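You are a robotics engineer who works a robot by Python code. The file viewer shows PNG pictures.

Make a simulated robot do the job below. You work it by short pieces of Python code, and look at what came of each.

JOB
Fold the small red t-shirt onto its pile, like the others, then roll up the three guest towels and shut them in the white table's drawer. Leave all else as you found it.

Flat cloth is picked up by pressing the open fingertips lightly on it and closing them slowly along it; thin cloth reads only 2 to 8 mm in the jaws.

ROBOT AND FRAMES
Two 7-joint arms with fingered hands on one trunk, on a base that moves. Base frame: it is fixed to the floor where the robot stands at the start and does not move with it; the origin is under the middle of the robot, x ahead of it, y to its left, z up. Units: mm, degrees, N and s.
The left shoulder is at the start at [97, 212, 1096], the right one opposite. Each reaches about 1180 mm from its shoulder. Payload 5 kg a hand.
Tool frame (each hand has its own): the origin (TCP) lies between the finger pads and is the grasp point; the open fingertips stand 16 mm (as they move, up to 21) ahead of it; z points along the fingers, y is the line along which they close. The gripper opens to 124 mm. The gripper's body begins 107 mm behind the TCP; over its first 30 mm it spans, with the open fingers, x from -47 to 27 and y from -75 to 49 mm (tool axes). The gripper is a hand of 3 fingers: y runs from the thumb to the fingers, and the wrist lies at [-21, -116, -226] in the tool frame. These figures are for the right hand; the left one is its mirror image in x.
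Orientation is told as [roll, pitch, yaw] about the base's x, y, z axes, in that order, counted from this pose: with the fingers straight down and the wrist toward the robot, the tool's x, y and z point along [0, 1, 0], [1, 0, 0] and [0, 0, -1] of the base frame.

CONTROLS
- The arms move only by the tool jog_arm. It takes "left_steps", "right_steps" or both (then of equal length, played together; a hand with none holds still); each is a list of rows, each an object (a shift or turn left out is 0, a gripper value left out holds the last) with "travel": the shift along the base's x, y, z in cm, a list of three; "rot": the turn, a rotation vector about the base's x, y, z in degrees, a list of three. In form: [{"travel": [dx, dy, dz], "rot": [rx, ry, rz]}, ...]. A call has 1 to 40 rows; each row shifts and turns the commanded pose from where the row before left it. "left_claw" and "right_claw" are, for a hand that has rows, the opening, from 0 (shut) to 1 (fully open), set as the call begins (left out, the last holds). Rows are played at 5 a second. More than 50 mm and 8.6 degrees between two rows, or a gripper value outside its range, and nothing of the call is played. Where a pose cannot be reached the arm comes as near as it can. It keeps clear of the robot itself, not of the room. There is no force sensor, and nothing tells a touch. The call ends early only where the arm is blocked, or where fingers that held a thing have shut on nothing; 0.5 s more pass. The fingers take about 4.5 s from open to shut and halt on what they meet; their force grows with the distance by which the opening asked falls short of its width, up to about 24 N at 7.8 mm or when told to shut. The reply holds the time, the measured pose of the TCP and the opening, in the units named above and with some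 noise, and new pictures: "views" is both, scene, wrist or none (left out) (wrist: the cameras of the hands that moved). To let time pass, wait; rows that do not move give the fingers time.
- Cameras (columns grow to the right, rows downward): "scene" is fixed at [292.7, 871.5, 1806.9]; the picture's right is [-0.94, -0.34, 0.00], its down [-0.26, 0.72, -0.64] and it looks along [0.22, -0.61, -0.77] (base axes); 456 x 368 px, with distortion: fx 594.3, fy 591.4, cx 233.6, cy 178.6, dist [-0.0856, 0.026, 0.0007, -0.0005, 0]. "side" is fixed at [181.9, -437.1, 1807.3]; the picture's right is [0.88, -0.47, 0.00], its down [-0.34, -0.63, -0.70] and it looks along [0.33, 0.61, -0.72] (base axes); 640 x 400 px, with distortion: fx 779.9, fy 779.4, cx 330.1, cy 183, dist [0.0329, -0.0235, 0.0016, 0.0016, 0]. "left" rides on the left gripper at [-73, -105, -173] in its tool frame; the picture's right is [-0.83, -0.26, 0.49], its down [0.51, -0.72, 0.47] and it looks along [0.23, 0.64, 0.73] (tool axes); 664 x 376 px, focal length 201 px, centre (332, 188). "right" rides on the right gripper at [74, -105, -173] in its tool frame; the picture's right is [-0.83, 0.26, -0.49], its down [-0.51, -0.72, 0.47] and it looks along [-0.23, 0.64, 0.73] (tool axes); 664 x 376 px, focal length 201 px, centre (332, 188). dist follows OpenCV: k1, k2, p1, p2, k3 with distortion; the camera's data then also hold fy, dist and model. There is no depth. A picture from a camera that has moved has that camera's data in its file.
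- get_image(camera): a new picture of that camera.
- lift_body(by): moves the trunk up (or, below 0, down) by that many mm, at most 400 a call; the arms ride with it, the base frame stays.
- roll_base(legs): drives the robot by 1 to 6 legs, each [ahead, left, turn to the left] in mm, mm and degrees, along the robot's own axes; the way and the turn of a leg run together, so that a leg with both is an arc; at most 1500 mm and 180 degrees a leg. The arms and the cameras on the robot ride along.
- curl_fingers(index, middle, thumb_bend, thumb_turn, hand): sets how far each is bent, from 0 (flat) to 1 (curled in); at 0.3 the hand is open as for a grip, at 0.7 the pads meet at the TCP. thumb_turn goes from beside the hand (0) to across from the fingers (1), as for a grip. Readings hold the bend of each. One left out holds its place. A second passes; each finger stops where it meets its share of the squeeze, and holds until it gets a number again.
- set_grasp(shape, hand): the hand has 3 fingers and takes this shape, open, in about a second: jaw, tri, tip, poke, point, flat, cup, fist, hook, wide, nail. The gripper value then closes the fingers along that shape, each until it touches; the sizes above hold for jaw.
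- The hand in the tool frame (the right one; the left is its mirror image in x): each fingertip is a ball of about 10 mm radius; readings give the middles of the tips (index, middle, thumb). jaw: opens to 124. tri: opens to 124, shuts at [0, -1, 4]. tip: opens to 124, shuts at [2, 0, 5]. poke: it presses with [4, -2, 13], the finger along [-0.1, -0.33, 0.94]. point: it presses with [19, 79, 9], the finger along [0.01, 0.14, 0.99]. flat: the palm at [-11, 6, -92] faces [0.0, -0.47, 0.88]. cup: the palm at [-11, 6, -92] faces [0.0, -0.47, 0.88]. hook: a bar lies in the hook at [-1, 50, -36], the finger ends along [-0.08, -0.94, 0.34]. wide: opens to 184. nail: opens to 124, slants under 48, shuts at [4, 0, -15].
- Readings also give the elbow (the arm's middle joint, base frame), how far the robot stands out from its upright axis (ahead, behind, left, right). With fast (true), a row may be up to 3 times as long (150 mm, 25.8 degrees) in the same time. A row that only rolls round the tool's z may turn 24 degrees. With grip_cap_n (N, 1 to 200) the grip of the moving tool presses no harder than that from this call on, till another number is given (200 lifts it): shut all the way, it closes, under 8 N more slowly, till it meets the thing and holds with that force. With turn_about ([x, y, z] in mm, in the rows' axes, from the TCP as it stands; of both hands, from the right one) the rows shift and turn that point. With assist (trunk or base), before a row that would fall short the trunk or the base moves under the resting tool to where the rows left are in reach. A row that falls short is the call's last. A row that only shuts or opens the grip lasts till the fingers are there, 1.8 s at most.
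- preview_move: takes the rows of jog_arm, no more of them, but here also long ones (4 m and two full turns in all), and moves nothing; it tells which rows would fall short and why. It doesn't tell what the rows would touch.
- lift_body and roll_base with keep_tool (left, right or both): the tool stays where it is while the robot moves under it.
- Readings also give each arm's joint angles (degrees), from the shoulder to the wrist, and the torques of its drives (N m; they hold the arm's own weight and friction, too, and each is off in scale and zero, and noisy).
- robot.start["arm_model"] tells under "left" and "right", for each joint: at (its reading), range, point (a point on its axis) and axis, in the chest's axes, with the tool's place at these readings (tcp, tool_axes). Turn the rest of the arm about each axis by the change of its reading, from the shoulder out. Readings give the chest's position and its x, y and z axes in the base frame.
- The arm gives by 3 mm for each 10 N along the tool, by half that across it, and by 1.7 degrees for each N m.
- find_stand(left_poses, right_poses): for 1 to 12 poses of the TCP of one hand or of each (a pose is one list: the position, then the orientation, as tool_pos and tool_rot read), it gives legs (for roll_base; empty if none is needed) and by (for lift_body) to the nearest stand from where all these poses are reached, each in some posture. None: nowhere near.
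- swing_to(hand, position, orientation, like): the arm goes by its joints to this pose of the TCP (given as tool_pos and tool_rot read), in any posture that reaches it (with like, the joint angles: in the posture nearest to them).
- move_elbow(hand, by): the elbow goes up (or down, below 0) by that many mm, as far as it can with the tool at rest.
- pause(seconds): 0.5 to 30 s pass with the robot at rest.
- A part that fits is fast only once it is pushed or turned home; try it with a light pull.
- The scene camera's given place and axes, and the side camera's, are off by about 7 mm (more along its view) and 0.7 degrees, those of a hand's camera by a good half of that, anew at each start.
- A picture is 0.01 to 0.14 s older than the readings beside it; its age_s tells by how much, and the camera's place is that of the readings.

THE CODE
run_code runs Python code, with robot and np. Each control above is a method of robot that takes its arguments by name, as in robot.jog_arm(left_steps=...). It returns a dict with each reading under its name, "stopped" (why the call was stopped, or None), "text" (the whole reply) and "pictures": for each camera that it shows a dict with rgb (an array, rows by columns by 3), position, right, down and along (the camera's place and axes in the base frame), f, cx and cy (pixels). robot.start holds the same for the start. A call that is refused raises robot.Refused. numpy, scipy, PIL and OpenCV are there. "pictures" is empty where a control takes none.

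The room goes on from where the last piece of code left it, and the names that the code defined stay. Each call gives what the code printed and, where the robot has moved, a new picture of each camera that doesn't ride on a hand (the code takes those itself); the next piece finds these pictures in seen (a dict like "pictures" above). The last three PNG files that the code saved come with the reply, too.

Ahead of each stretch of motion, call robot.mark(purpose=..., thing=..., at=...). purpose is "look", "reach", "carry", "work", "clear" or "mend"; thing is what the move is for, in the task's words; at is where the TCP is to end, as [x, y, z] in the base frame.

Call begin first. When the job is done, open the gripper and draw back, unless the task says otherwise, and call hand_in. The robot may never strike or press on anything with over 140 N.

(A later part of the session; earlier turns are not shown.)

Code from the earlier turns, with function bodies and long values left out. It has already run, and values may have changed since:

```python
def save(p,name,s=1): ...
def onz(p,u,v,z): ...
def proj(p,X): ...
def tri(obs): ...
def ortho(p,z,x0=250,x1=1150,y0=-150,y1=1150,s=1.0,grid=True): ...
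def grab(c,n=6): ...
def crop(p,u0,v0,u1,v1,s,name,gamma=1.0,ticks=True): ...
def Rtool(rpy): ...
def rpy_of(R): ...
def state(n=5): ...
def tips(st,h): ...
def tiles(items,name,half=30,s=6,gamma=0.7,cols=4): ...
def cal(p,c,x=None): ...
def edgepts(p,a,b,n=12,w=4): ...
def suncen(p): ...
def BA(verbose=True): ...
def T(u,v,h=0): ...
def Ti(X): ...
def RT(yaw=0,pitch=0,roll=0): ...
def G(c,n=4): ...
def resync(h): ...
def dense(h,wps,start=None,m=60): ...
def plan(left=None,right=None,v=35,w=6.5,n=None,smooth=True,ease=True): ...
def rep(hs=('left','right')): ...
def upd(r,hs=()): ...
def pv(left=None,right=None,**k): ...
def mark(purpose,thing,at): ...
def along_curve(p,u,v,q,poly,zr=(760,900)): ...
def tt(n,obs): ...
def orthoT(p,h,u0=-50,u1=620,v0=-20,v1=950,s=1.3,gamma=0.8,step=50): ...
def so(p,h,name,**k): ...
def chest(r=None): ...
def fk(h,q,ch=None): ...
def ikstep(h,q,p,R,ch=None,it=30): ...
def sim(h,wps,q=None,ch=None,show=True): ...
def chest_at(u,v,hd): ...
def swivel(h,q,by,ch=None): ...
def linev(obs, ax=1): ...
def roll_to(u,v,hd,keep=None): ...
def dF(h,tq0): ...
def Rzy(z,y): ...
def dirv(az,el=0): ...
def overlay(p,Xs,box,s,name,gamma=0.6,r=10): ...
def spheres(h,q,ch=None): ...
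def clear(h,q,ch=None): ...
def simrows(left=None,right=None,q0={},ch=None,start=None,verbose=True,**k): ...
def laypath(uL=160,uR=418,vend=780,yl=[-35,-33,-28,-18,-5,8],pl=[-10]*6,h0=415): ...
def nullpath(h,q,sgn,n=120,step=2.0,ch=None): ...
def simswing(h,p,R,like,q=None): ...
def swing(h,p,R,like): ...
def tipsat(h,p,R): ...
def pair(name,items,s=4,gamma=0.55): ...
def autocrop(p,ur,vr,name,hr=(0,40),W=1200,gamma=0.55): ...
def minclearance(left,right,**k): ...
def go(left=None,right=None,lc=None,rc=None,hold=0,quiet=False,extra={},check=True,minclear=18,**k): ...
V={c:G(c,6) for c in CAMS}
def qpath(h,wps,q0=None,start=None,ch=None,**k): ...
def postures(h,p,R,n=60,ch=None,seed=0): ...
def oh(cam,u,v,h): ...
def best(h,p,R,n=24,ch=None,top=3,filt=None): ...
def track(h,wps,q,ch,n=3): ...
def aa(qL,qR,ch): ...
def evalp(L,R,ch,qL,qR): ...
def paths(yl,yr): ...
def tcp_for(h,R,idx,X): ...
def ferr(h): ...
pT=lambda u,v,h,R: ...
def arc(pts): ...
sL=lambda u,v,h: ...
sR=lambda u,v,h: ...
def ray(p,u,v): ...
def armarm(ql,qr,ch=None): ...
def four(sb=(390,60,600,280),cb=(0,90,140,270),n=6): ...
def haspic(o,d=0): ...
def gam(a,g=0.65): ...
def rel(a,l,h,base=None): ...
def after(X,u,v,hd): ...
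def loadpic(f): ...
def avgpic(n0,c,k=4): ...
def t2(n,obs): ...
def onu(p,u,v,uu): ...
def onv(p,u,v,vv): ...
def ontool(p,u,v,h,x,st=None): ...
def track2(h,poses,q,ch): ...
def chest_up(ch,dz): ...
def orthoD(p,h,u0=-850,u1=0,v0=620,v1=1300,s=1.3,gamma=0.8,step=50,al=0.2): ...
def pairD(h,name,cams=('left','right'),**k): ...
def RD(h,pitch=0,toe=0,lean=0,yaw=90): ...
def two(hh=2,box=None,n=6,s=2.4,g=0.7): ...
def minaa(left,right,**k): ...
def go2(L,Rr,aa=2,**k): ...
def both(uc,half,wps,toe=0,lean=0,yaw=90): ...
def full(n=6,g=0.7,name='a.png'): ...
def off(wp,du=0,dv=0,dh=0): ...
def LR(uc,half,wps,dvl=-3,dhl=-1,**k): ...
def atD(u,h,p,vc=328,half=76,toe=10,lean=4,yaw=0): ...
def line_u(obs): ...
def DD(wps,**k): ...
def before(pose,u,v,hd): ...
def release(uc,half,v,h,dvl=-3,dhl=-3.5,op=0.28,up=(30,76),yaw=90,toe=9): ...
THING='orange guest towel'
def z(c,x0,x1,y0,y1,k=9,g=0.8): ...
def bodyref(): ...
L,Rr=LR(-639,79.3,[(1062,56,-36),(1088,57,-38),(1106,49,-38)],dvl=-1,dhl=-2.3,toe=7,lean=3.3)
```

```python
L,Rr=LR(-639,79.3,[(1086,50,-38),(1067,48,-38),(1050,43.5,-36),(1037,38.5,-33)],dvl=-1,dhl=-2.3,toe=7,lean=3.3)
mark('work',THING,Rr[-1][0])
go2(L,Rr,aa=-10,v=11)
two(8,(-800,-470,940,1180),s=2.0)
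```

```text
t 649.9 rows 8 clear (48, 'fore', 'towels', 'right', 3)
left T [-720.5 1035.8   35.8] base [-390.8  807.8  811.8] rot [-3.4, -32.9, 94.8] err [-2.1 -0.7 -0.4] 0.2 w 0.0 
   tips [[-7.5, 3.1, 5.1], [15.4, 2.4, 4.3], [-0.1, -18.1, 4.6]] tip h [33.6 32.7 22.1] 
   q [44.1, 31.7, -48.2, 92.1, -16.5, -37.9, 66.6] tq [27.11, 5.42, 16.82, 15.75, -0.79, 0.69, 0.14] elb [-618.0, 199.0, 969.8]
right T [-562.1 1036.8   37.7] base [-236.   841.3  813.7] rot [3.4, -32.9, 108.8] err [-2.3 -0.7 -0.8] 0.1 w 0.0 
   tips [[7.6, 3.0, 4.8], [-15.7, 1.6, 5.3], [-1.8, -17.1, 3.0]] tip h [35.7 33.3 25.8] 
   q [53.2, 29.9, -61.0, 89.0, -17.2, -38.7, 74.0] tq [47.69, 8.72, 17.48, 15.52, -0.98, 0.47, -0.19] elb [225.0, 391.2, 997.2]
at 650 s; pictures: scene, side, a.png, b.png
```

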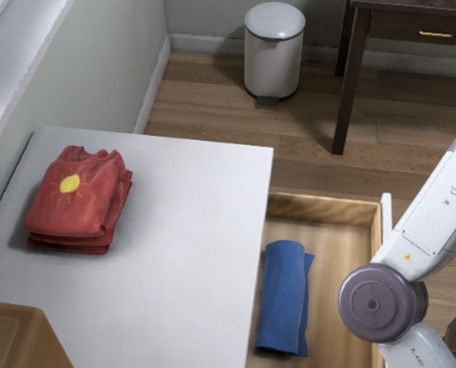

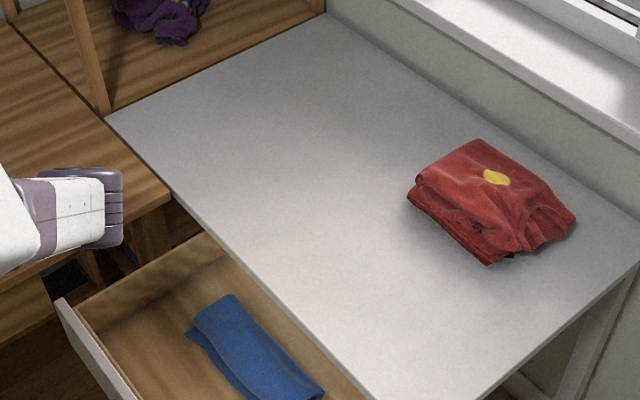

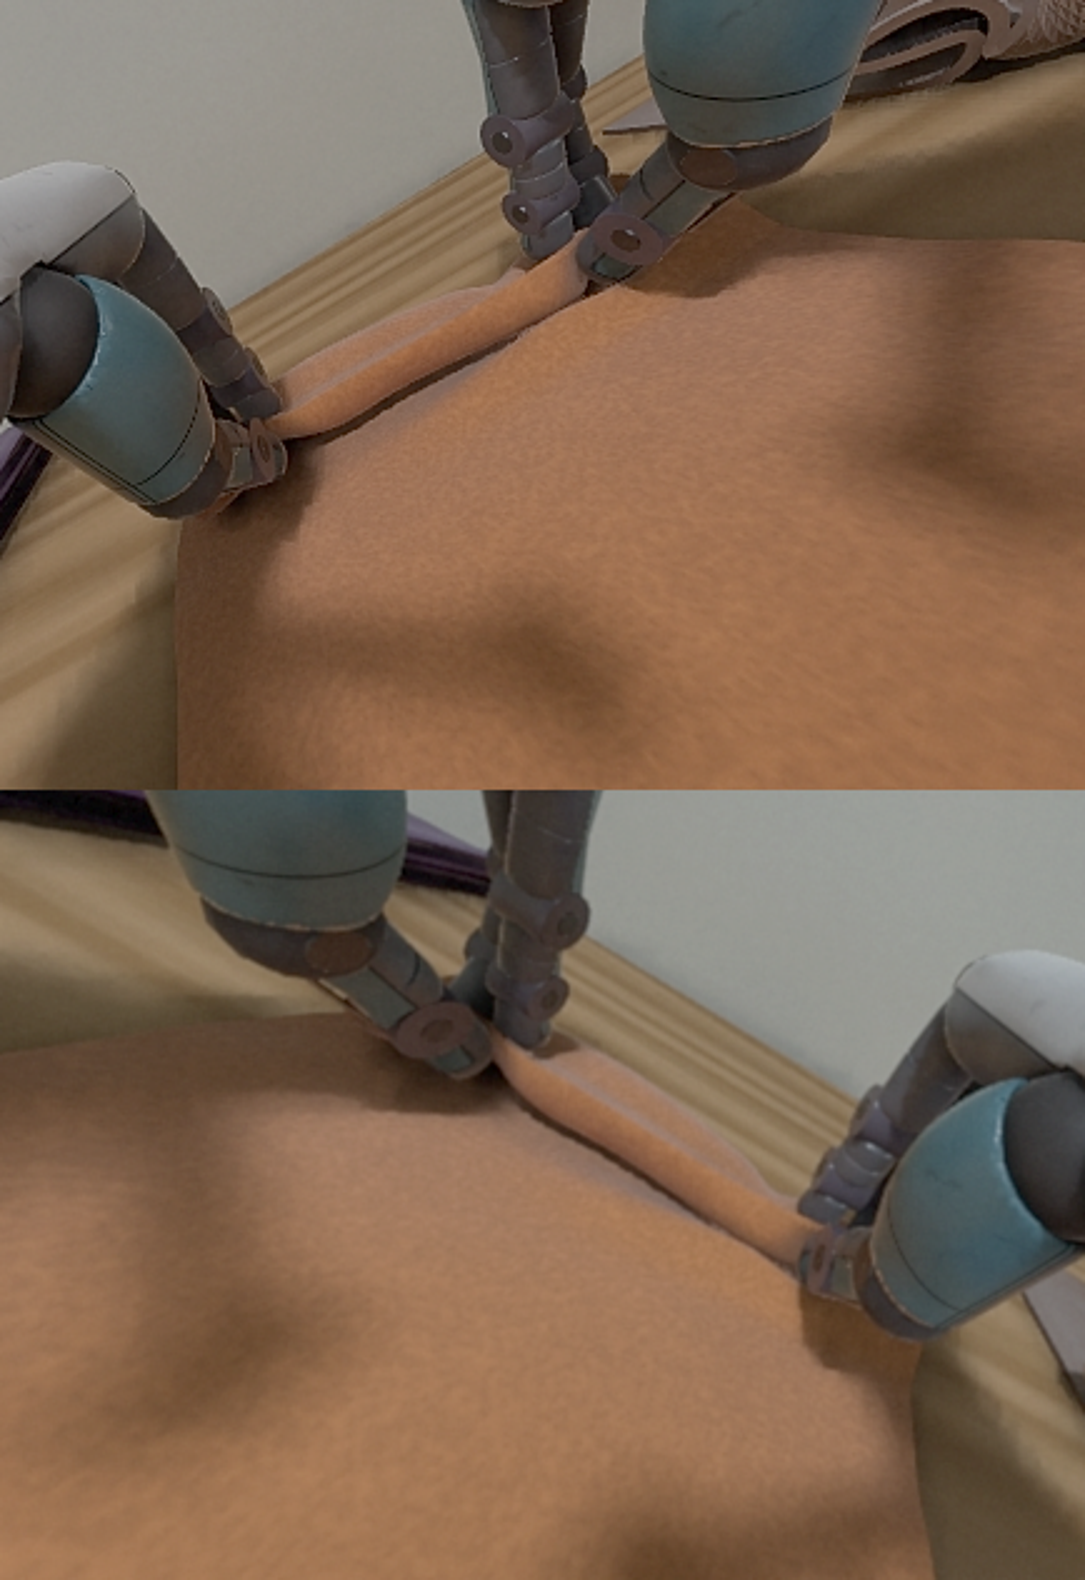

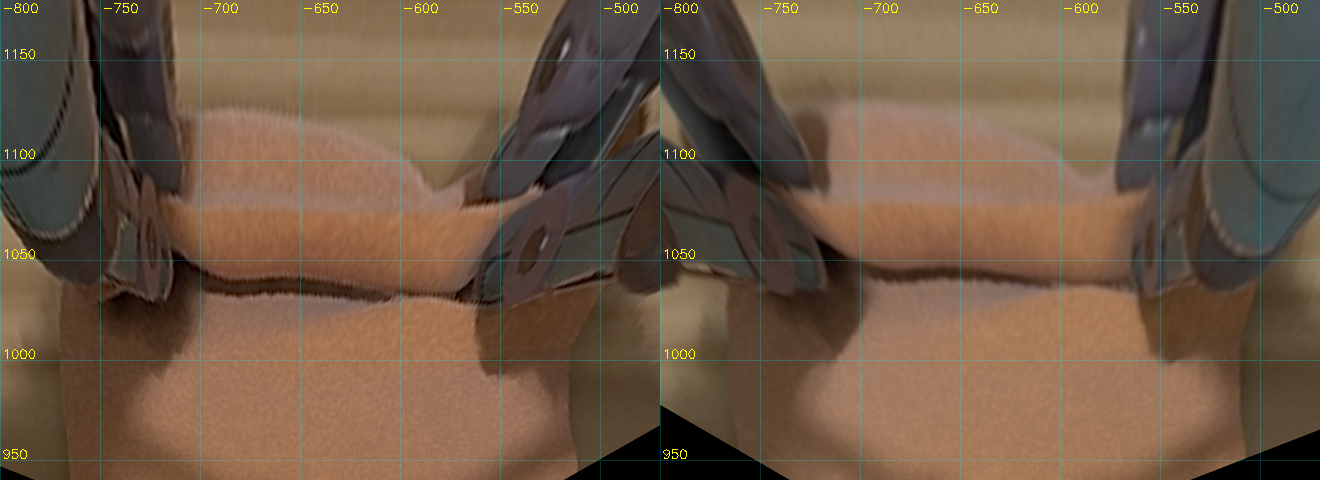

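```python
mark('work',THING,T(-560,1008,42))
release(-639,79.3,1037,40.5,dvl=-1,dhl=-3.5,op=0.27,up=(42,78),toe=8)
two(18,(-800,-470,920,1140),s=2.0)
```

```text
t 653.5 rows 6 clear (99, 'hand', 'desk', 'left', 0)
left T [-720.5 1050.4   74.4] base [-393.8  822.1  850.4] rot [-3.7, 7.1, 93.9] err [-2.1 -0.6 -0.1] 0.2 w 35.6 
   tips [[-7.8, 27.3, 5.2], [15.8, 25.9, 5.2], [0.1, -27.8, 3.2]] tip h [66.4 65.  74.7] 
   q [68.9, 29.6, -58.5, 79.5, 41.3, -66.8, 38.6] tq [37.07, 3.41, 20.48, 10.98, -0.09, 1.05, 0.16] elb [-622.0, 335.9, 1083.1]
right T [-561.9 1051.4   77.4] base [-238.8  855.6  853.4] rot [3.6, 6.9, 109.8] err [-2.3 -0.1 -0.6] 0.2 w 32.5 
   tips [[9.2, 26.9, 4.7], [-16.1, 26.8, 4.6], [0.3, -27.6, 4.1]] tip h [70.1 68.6 76.7] 
   q [77.0, 25.4, -71.0, 75.5, 46.5, -62.2, 41.2] tq [64.89, 5.28, 21.35, 10.71, -0.45, 0.97, -0.24] elb [169.1, 507.1, 1121.0]
at 654 s; pictures: scene, side, a.png, b.png
```

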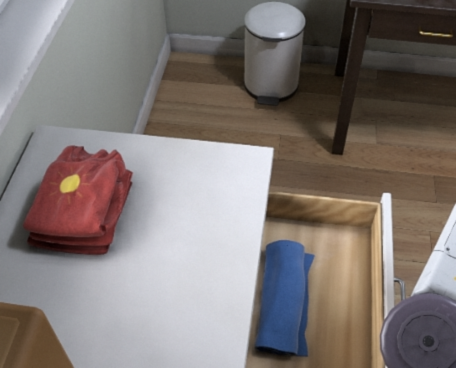

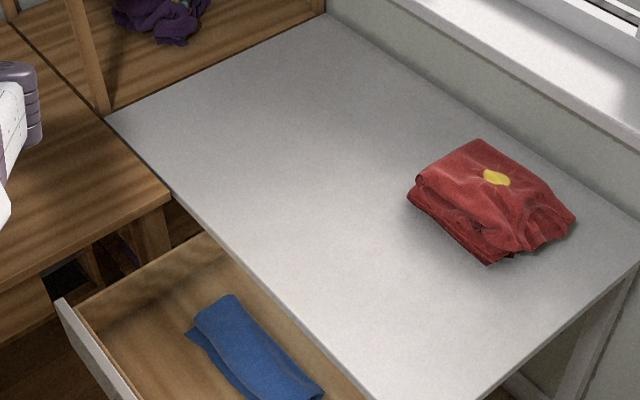

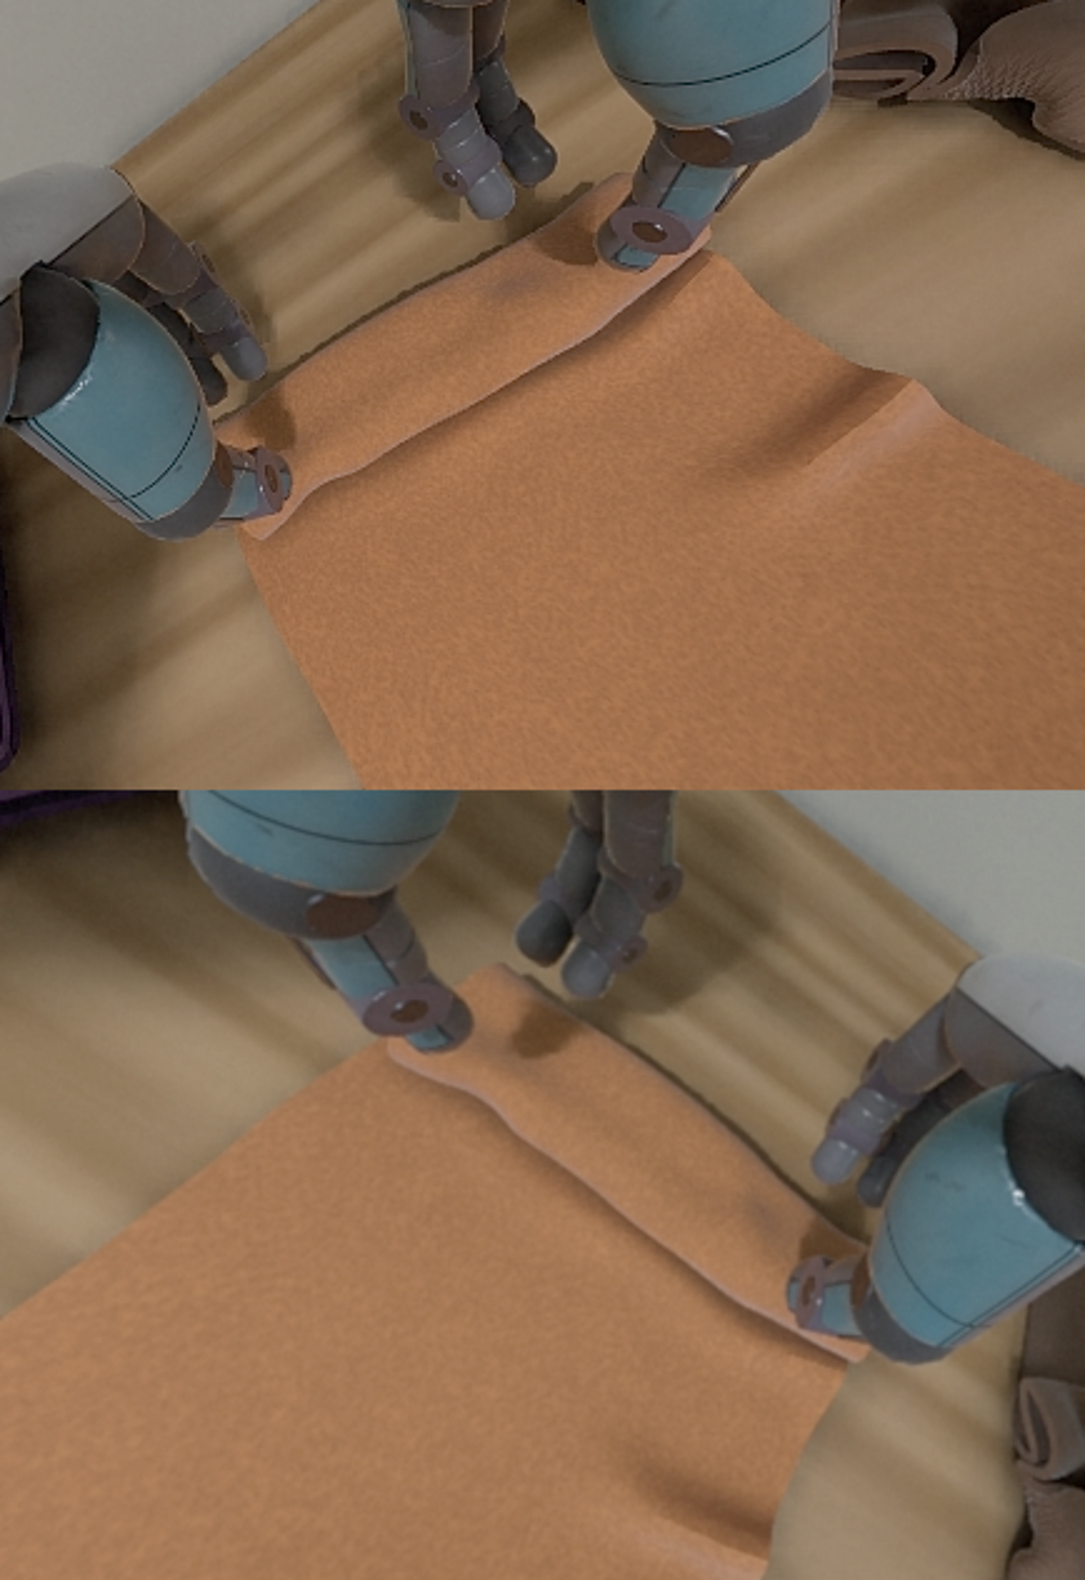

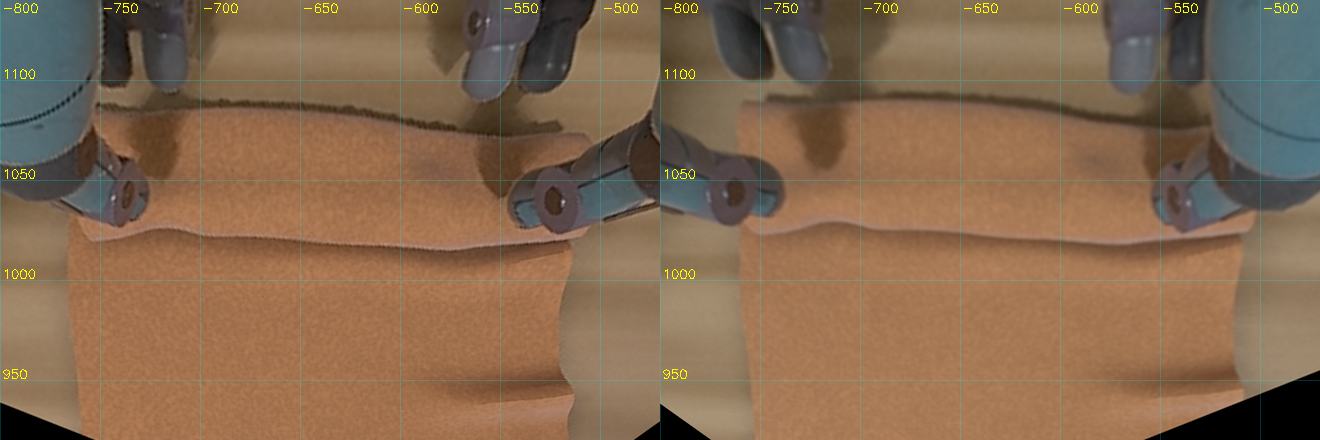

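```python
L,Rr=LR(-637,78.5,[(1066,64,7),(1069,44,6.5),(1069,23,6)],dvl=0,dhl=-3,toe=10,lean=3,yaw=87)
mark('reach',THING,Rr[-1][0])
go2(L,Rr,aa=-10,v=17)
two(14,(-800,-470,940,1140),s=2.0)
```

```text
t 655.2 rows 6 clear (69, 'hand', 'desk', 'left', 5)
left T [-717.7 1072.6   21.2] base [-395.6  844.4  797.2] rot [-3.1, 6.1, 88.8] err [-2.1 -1.   1.2] 0.1 w 35.6 
   tips [[-7.8, 27.3, 5.2], [15.8, 25.9, 5.2], [0.6, -26.6, 2.9]] tip h [13.6 12.4 21.1] 
   q [67.9, 26.2, -59.2, 70.1, 42.5, -58.8, 29.4] tq [35.84, 2.08, 17.24, 9.77, 0.12, 0.65, 0.06] elb [-597.0, 345.0, 1070.0]
right T [-561.  1064.9   25.1] base [-240.7  869.   801.1] rot [3.2, 6.3, 108.8] err [-2.4 -0.5  2.1] 0.4 w 33.2 
   tips [[9.6, 26.0, 5.9], [-16.1, 26.8, 4.6], [0.3, -27.6, 4.1]] tip h [16.9 16.7 24.1] 
   q [75.0, 22.5, -72.1, 68.5, 44.4, -57.0, 40.6] tq [58.2, 4.29, 16.24, 8.7, -0.28, 0.46, -0.44] elb [146.0, 503.1, 1103.0]
at 655 s; pictures: scene, side, a.png, b.png
```

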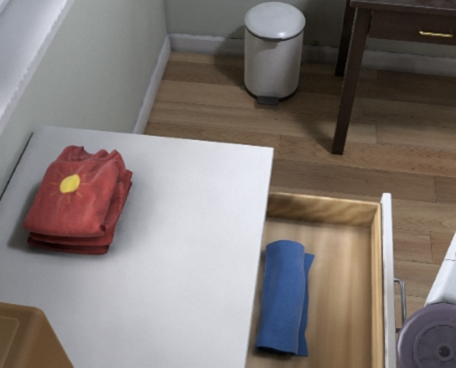

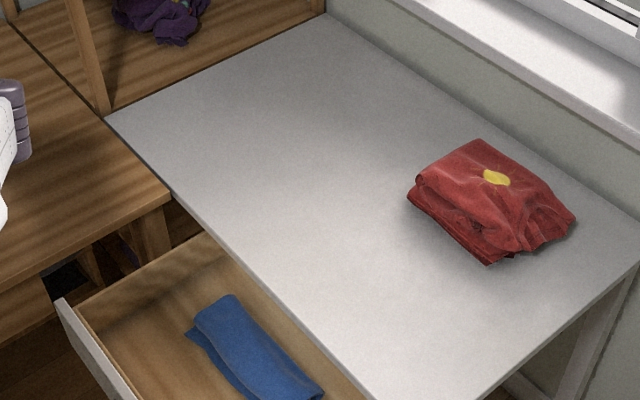

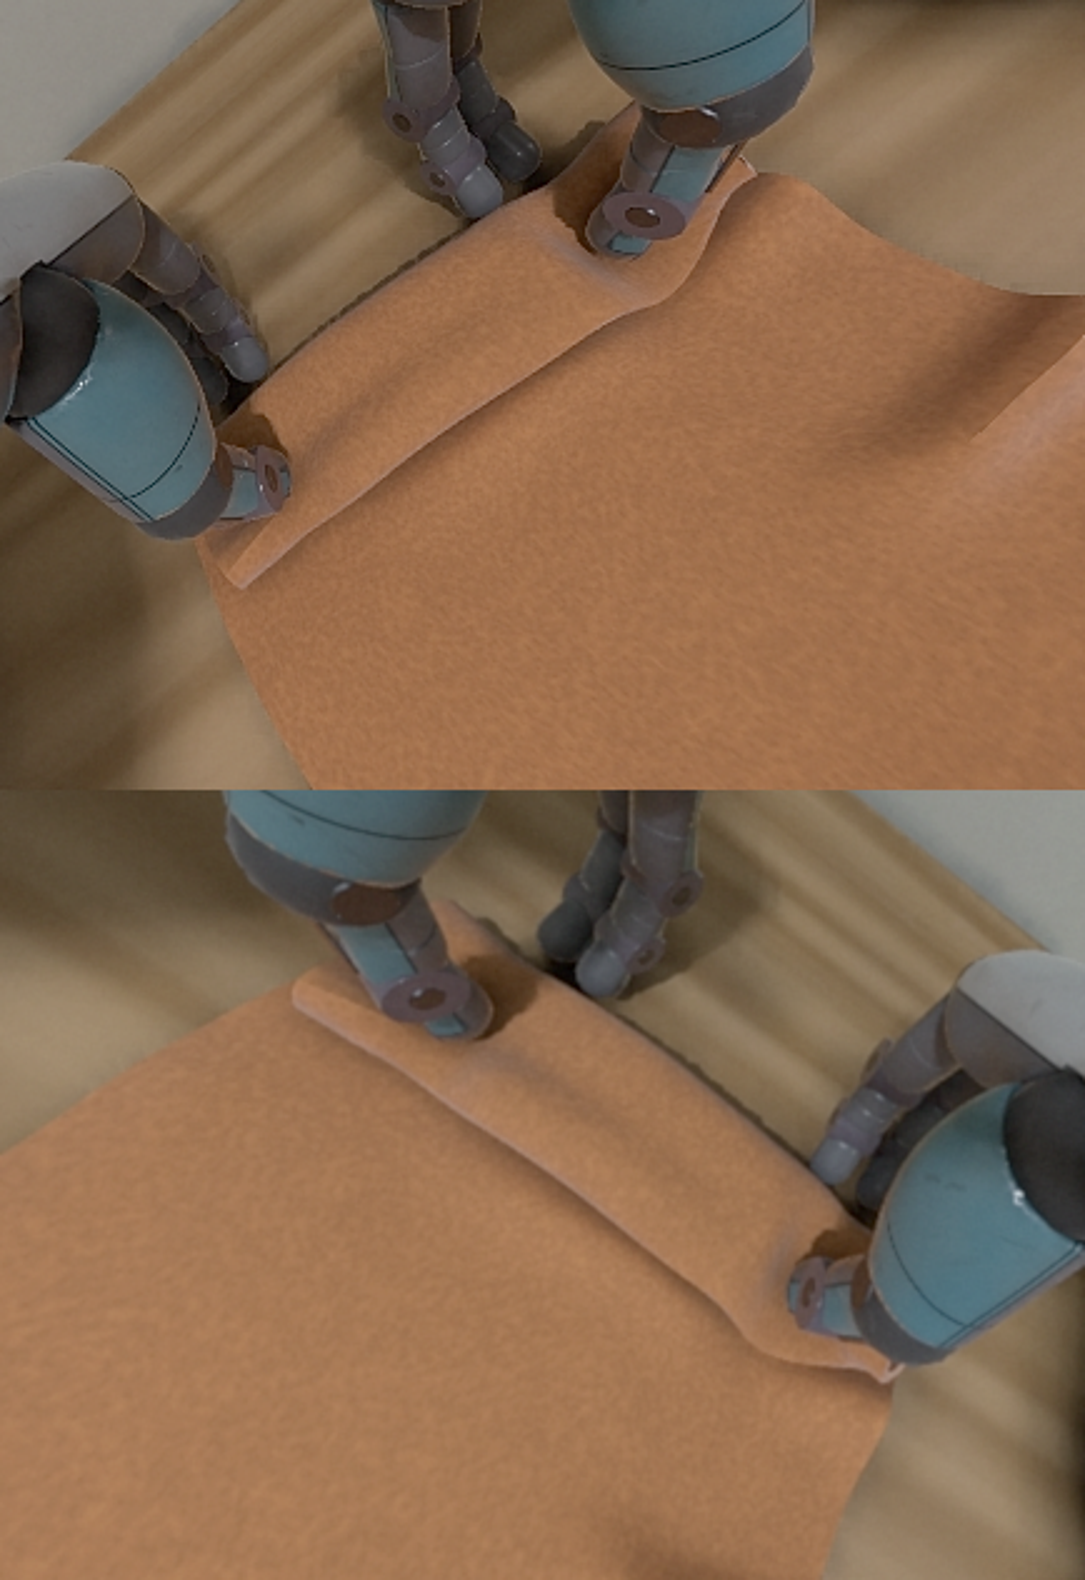

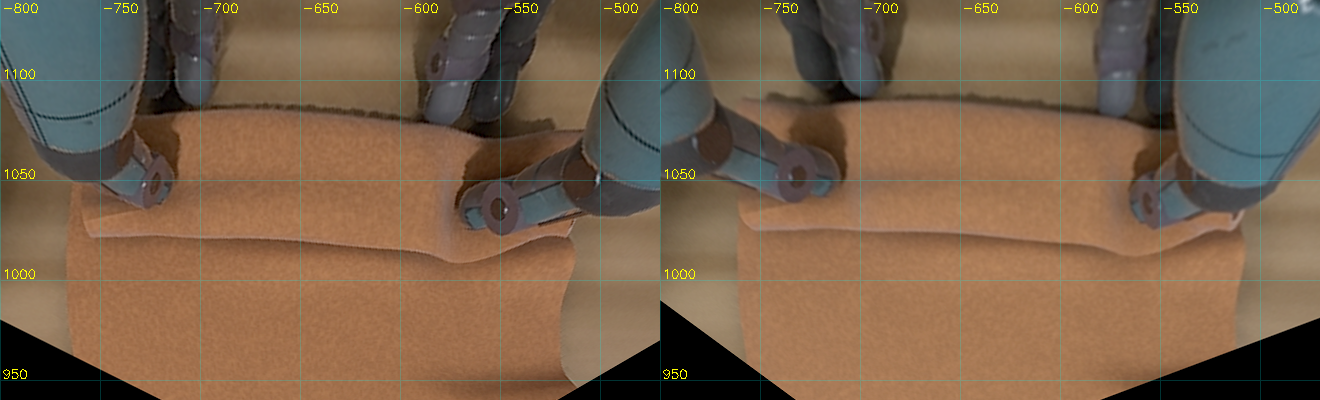

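```python
def pinch(uc,half,v,h,p,dvl=0,dhl=-3,yaw=90,toe=10,lean=3,dp=-1.5):
    wps=[(v,h-1.2,p+dp),(v-2,h-1.2,p+dp),(v-4,h-1,p+dp),(v-5.5,h-0.8,p+dp),(v-7,h-0.5,p+dp),(v-8,h-0.3,p+dp)]
    L,Rr=LR(uc,half,wps,dvl=dvl,dhl=dhl,toe=toe,lean=lean,yaw=yaw)
    mark('reach',THING,Rr[-1][0])
    go2(L,Rr,aa=-10,lc=0,rc=0,n=6,ease=False,hold=2)
pinch(-637,78.5,1069,23,6,yaw=87,dhl=-3.5)
L,Rr=LR(-637,78.8,[(1061,44,-3),(1051,62,-15),(1034,67,-24)],dvl=0,dhl=-2.5,toe=9,lean=3.2,yaw=89)
mark('work',THING,T(-558,985,42))
go2(L,Rr,aa=-10,v=13)
two(10,(-800,-470,900,1140),s=2.0)
```

```text
t 657.4 rows 8 clear (68, 'hand', 'desk', 'left', 1)
left T [-716.7 1064.1   22.2] base [-392.9  836.3  798.2] rot [-3.3, 4.5, 88.8] err [-1.1 -1.3  3. ] 0.3 w 2.8 
   tips [[-8.1, 2.1, 3.8], [15.4, 3.3, 3.2], [-0.1, -19.6, 2.7]] tip h [18.7 17.9 21.1] 
   q [66.7, 27.4, -58.9, 73.0, 40.9, -58.2, 31.1] tq [34.67, 4.72, 17.32, 7.74, -0.51, 0.72, -0.04] elb [-605.2, 335.1, 1065.1]
right T [-562.2 1056.6   25.5] base [-240.1  860.7  801.5] rot [3.4, 4.6, 108.9] err [-3.4 -1.   2.8] 0.4 w 2.2 
   tips [[4.8, 0.7, 4.3], [-15.5, 3.4, 5.0], [-0.3, -21.2, 3.6]] tip h [21.4 19.3 23.6] 
   q [74.0, 23.9, -72.0, 71.6, 42.1, -56.4, 42.7] tq [55.72, 8.05, 17.41, 8.01, -0.7, 0.27, -0.46] elb [157.7, 497.0, 1097.8]
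t 660.1 rows 7 clear (76, 'hand', 'desk', 'left', 0)
left T [-718.4 1035.8   64.9] base [-388.7  808.3  840.9] rot [-3.3, -24.0, 91.8] err [-2.6 -0.1  0.4] 0.1 w 0.0 
   tips [[-10.0, 1.1, 3.6], [15.5, -0.3, 3.8], [-2.7, -19.3, 3.8]] tip h [62.6 60.5 53.7] 
   q [51.6, 34.9, -52.5, 94.4, 4.0, -44.2, 55.5] tq [30.52, 6.5, 20.51, 13.79, -0.53, 0.85, 0.02] elb [-646.0, 231.0, 1010.0]
right T [-560.3 1031.7   66.4] base [-233.2  836.7  842.4] rot [3.3, -24.0, 110.1] err [-1.9 -1.3 -0.6] 0.3 w 0.0 
   tips [[7.5, 2.5, 5.1], [-15.9, 2.2, 5.3], [1.2, -18.6, 2.6]] tip h [63.2 61.6 56.5] 
   q [61.7, 33.0, -67.0, 92.2, 2.4, -44.9, 65.7] tq [52.71, 10.74, 21.56, 13.78, -1.07, 0.56, -0.17] elb [239.9, 430.0, 1046.1]
at 660 s; pictures: scene, side, a.png, b.png
```

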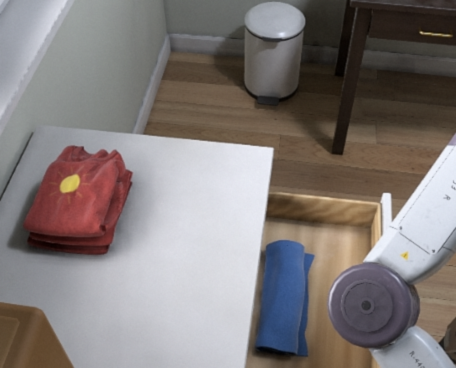

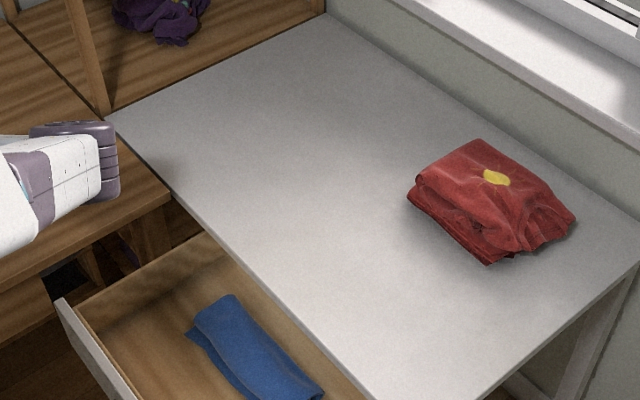

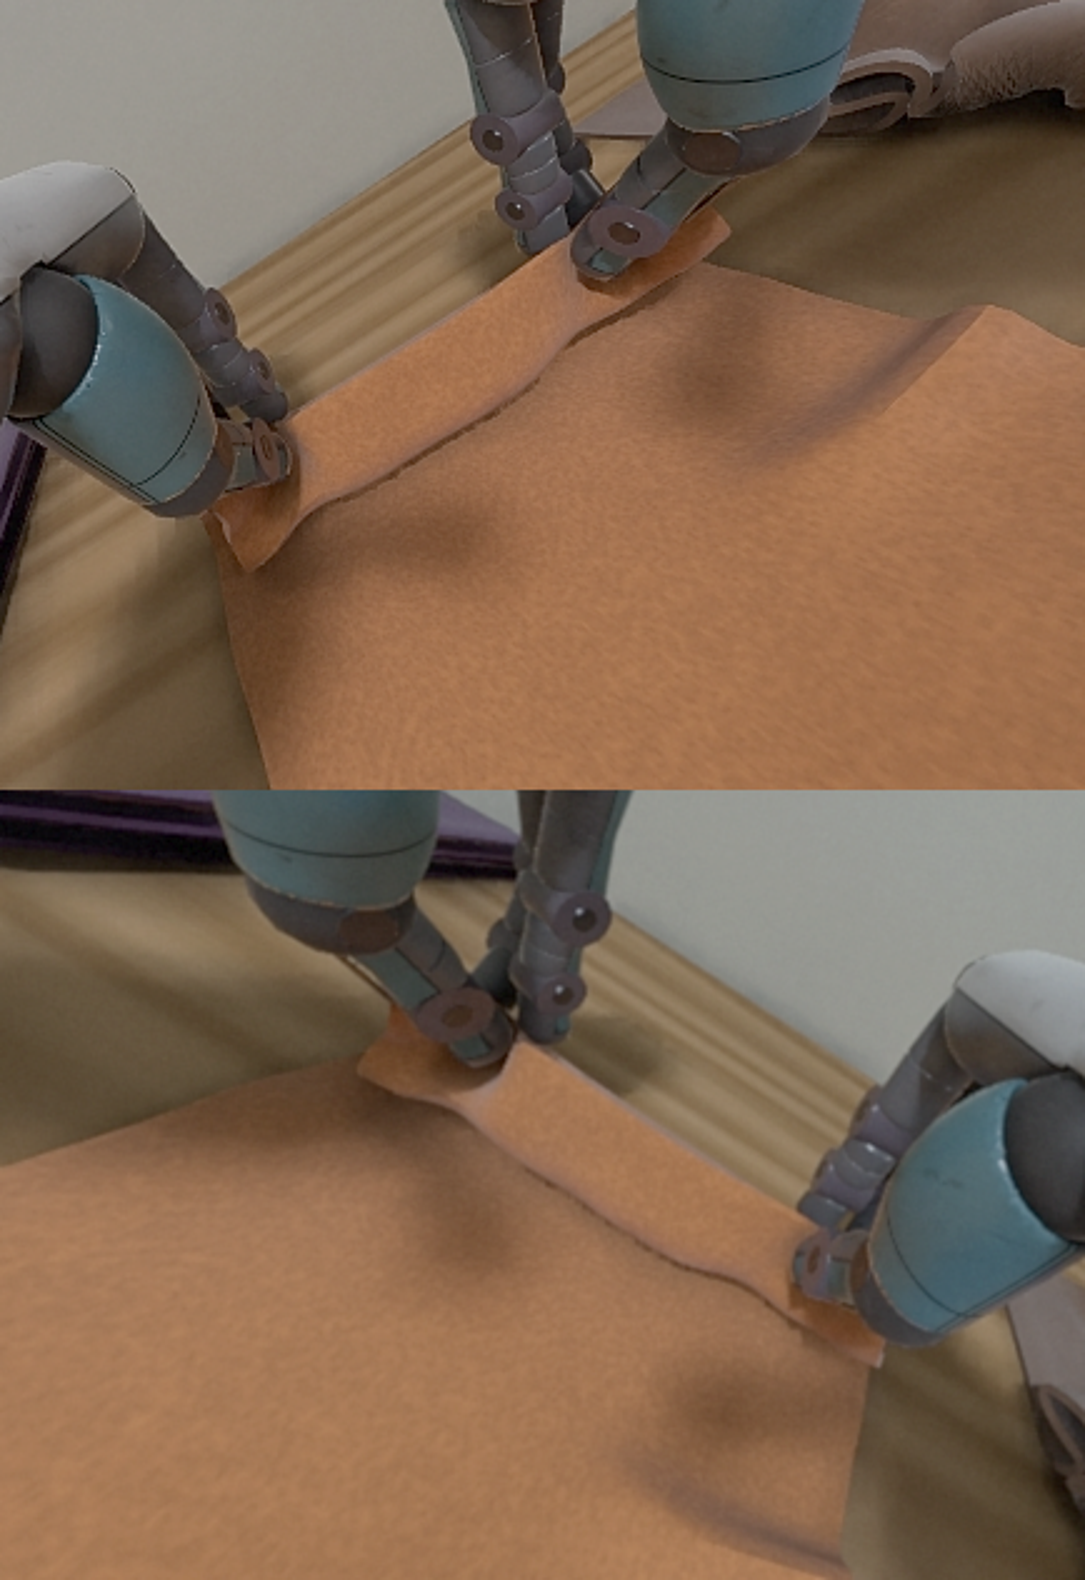

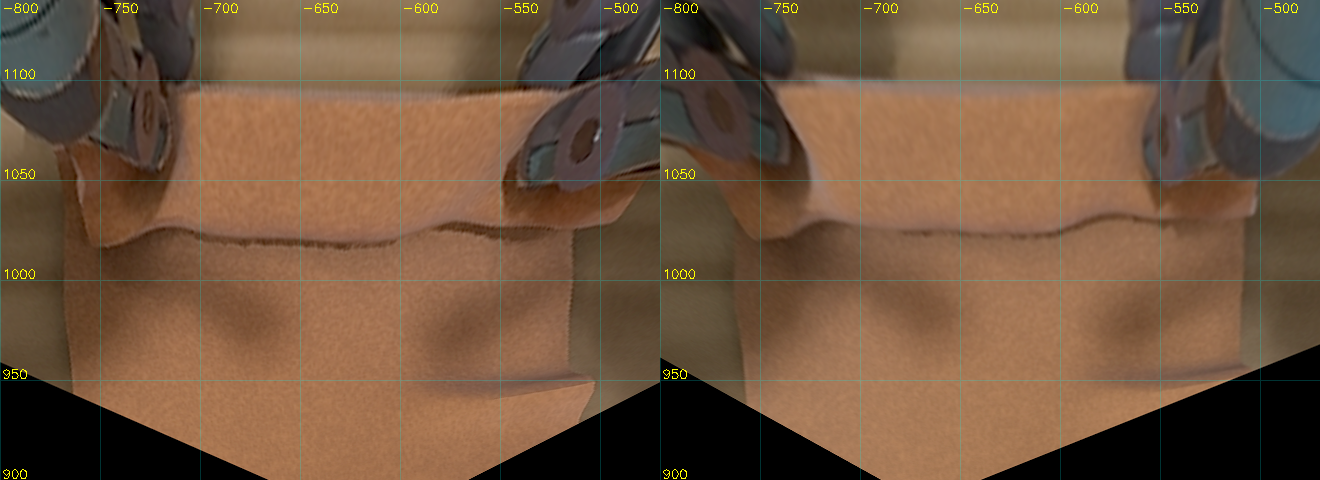

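```python
L,Rr=LR(-637,78.8,[(1028,58,-30),(1010,55,-33),(993,48.5,-33),(981,41,-32)],dvl=1,dhl=-2.5,toe=9,lean=3.2)
mark('work',THING,Rr[-1][0])
go2(L,Rr,aa=-10,v=11)
two(10,(-800,-470,880,1100),s=2.0)
```

```text
t 662.2 rows 8 clear (63, 'fore', 'towels', 'right', 7)
left T [-717.5  982.6   39.3] base [-376.9  756.4  815.3] rot [-3.1, -32.1, 92.7] err [-1.7  0.3  0.8] 0.2 w 0.0 
   tips [[-10.0, 1.1, 3.6], [15.5, -0.3, 3.8], [-2.7, -19.3, 3.8]] tip h [37.3 35.2 26. ] 
   q [39.6, 34.5, -47.1, 100.1, -15.6, -40.4, 64.5] tq [24.83, 7.11, 16.3, 14.8, -0.48, 0.69, 0.06] elb [-633.0, 162.1, 964.0]
right T [-559.9  981.1   40.5] base [-222.4  787.2  816.5] rot [3.2, -32.0, 110.9] err [-1.7 -0.3 -0.5] 0.1 w 0.0 
   tips [[7.5, 2.5, 5.1], [-15.9, 2.2, 5.3], [1.2, -17.7, 3.4]] tip h [37.9 36.4 28.3] 
   q [50.7, 34.7, -62.4, 97.8, -16.6, -41.4, 73.9] tq [43.93, 12.09, 18.15, 14.59, -0.76, 0.3, -0.3] elb [264.2, 371.1, 999.9]
at 662 s; pictures: scene, side, a.png, b.png
```

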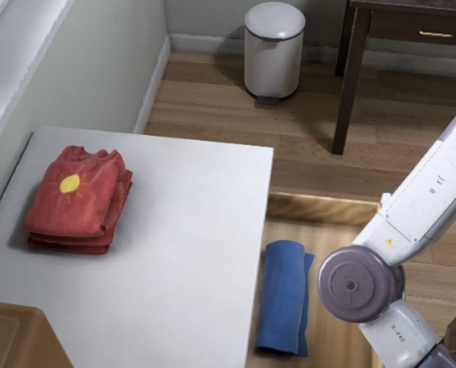

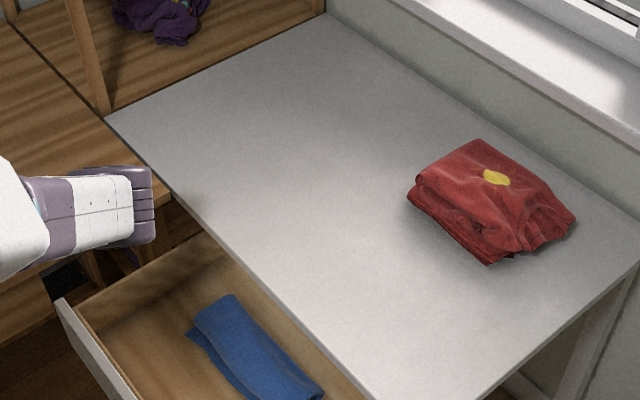

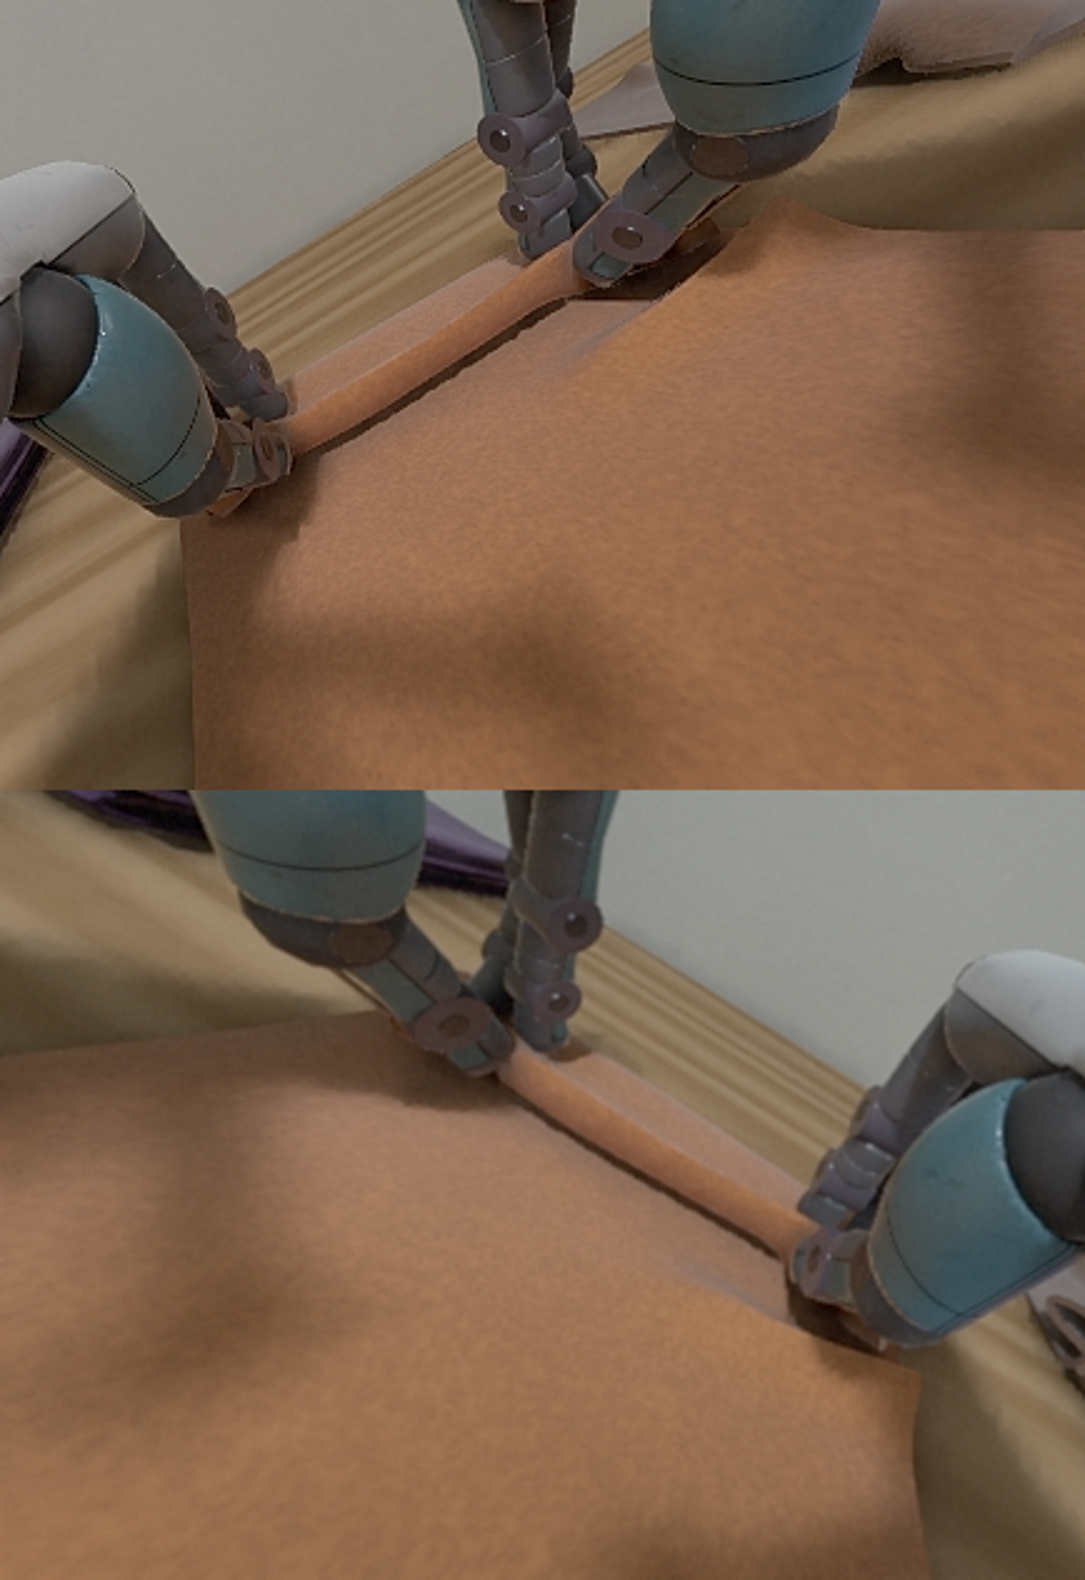

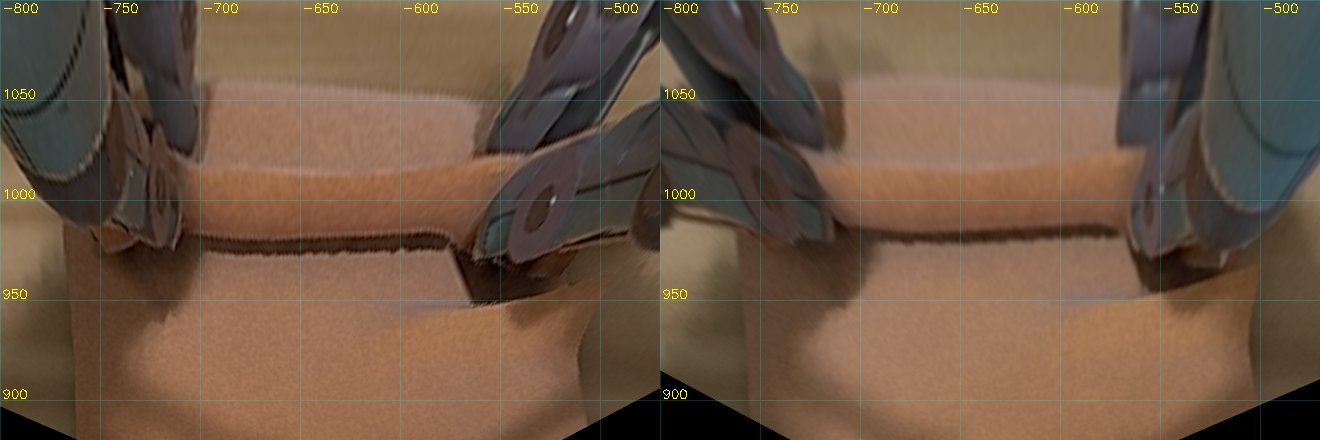

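```python
mark('work',THING,T(-558,952,44))
release(-637,78.8,981,42,dvl=1,dhl=-2.5,op=0.28,up=(38,82),toe=9)
two(20,(-800,-470,780,1080),s=2.0)
```

```text
t 666.1 rows 6 clear (101, 'hand', 'desk', 'left', 0)
left T [-718.4  991.6   79.6] base [-379.7  765.   855.6] rot [-3.6, 6.8, 92.8] err [-2.6 -0.4  0.1] 0.2 w 36.0 
   tips [[-8.6, 26.9, 5.2], [15.4, 26.4, 4.6], [0.2, -28.1, 3.8]] tip h [71.8 71.  79.1] 
   q [63.3, 32.9, -55.0, 90.9, 37.9, -71.3, 41.2] tq [34.1, 3.75, 20.35, 10.64, -0.14, 1.02, 0.03] elb [-641.1, 298.1, 1060.1]
right T [-560.6  991.3   81.8] base [-225.2  797.1  857.8] rot [3.8, 6.9, 111.0] err [-2.4 -0.2 -0.2] 0.3 w 33.5 
   tips [[8.0, 26.6, 4.9], [-14.9, 28.0, 4.2], [-0.1, -29.3, 3.0]] tip h [74.3 73.3 82.3] 
   q [73.9, 30.5, -70.3, 87.5, 44.0, -65.5, 45.6] tq [58.66, 6.57, 21.97, 11.59, -0.49, 0.91, -0.21] elb [212.1, 488.2, 1108.9]
at 666 s; pictures: scene, side, a.png, b.png
```

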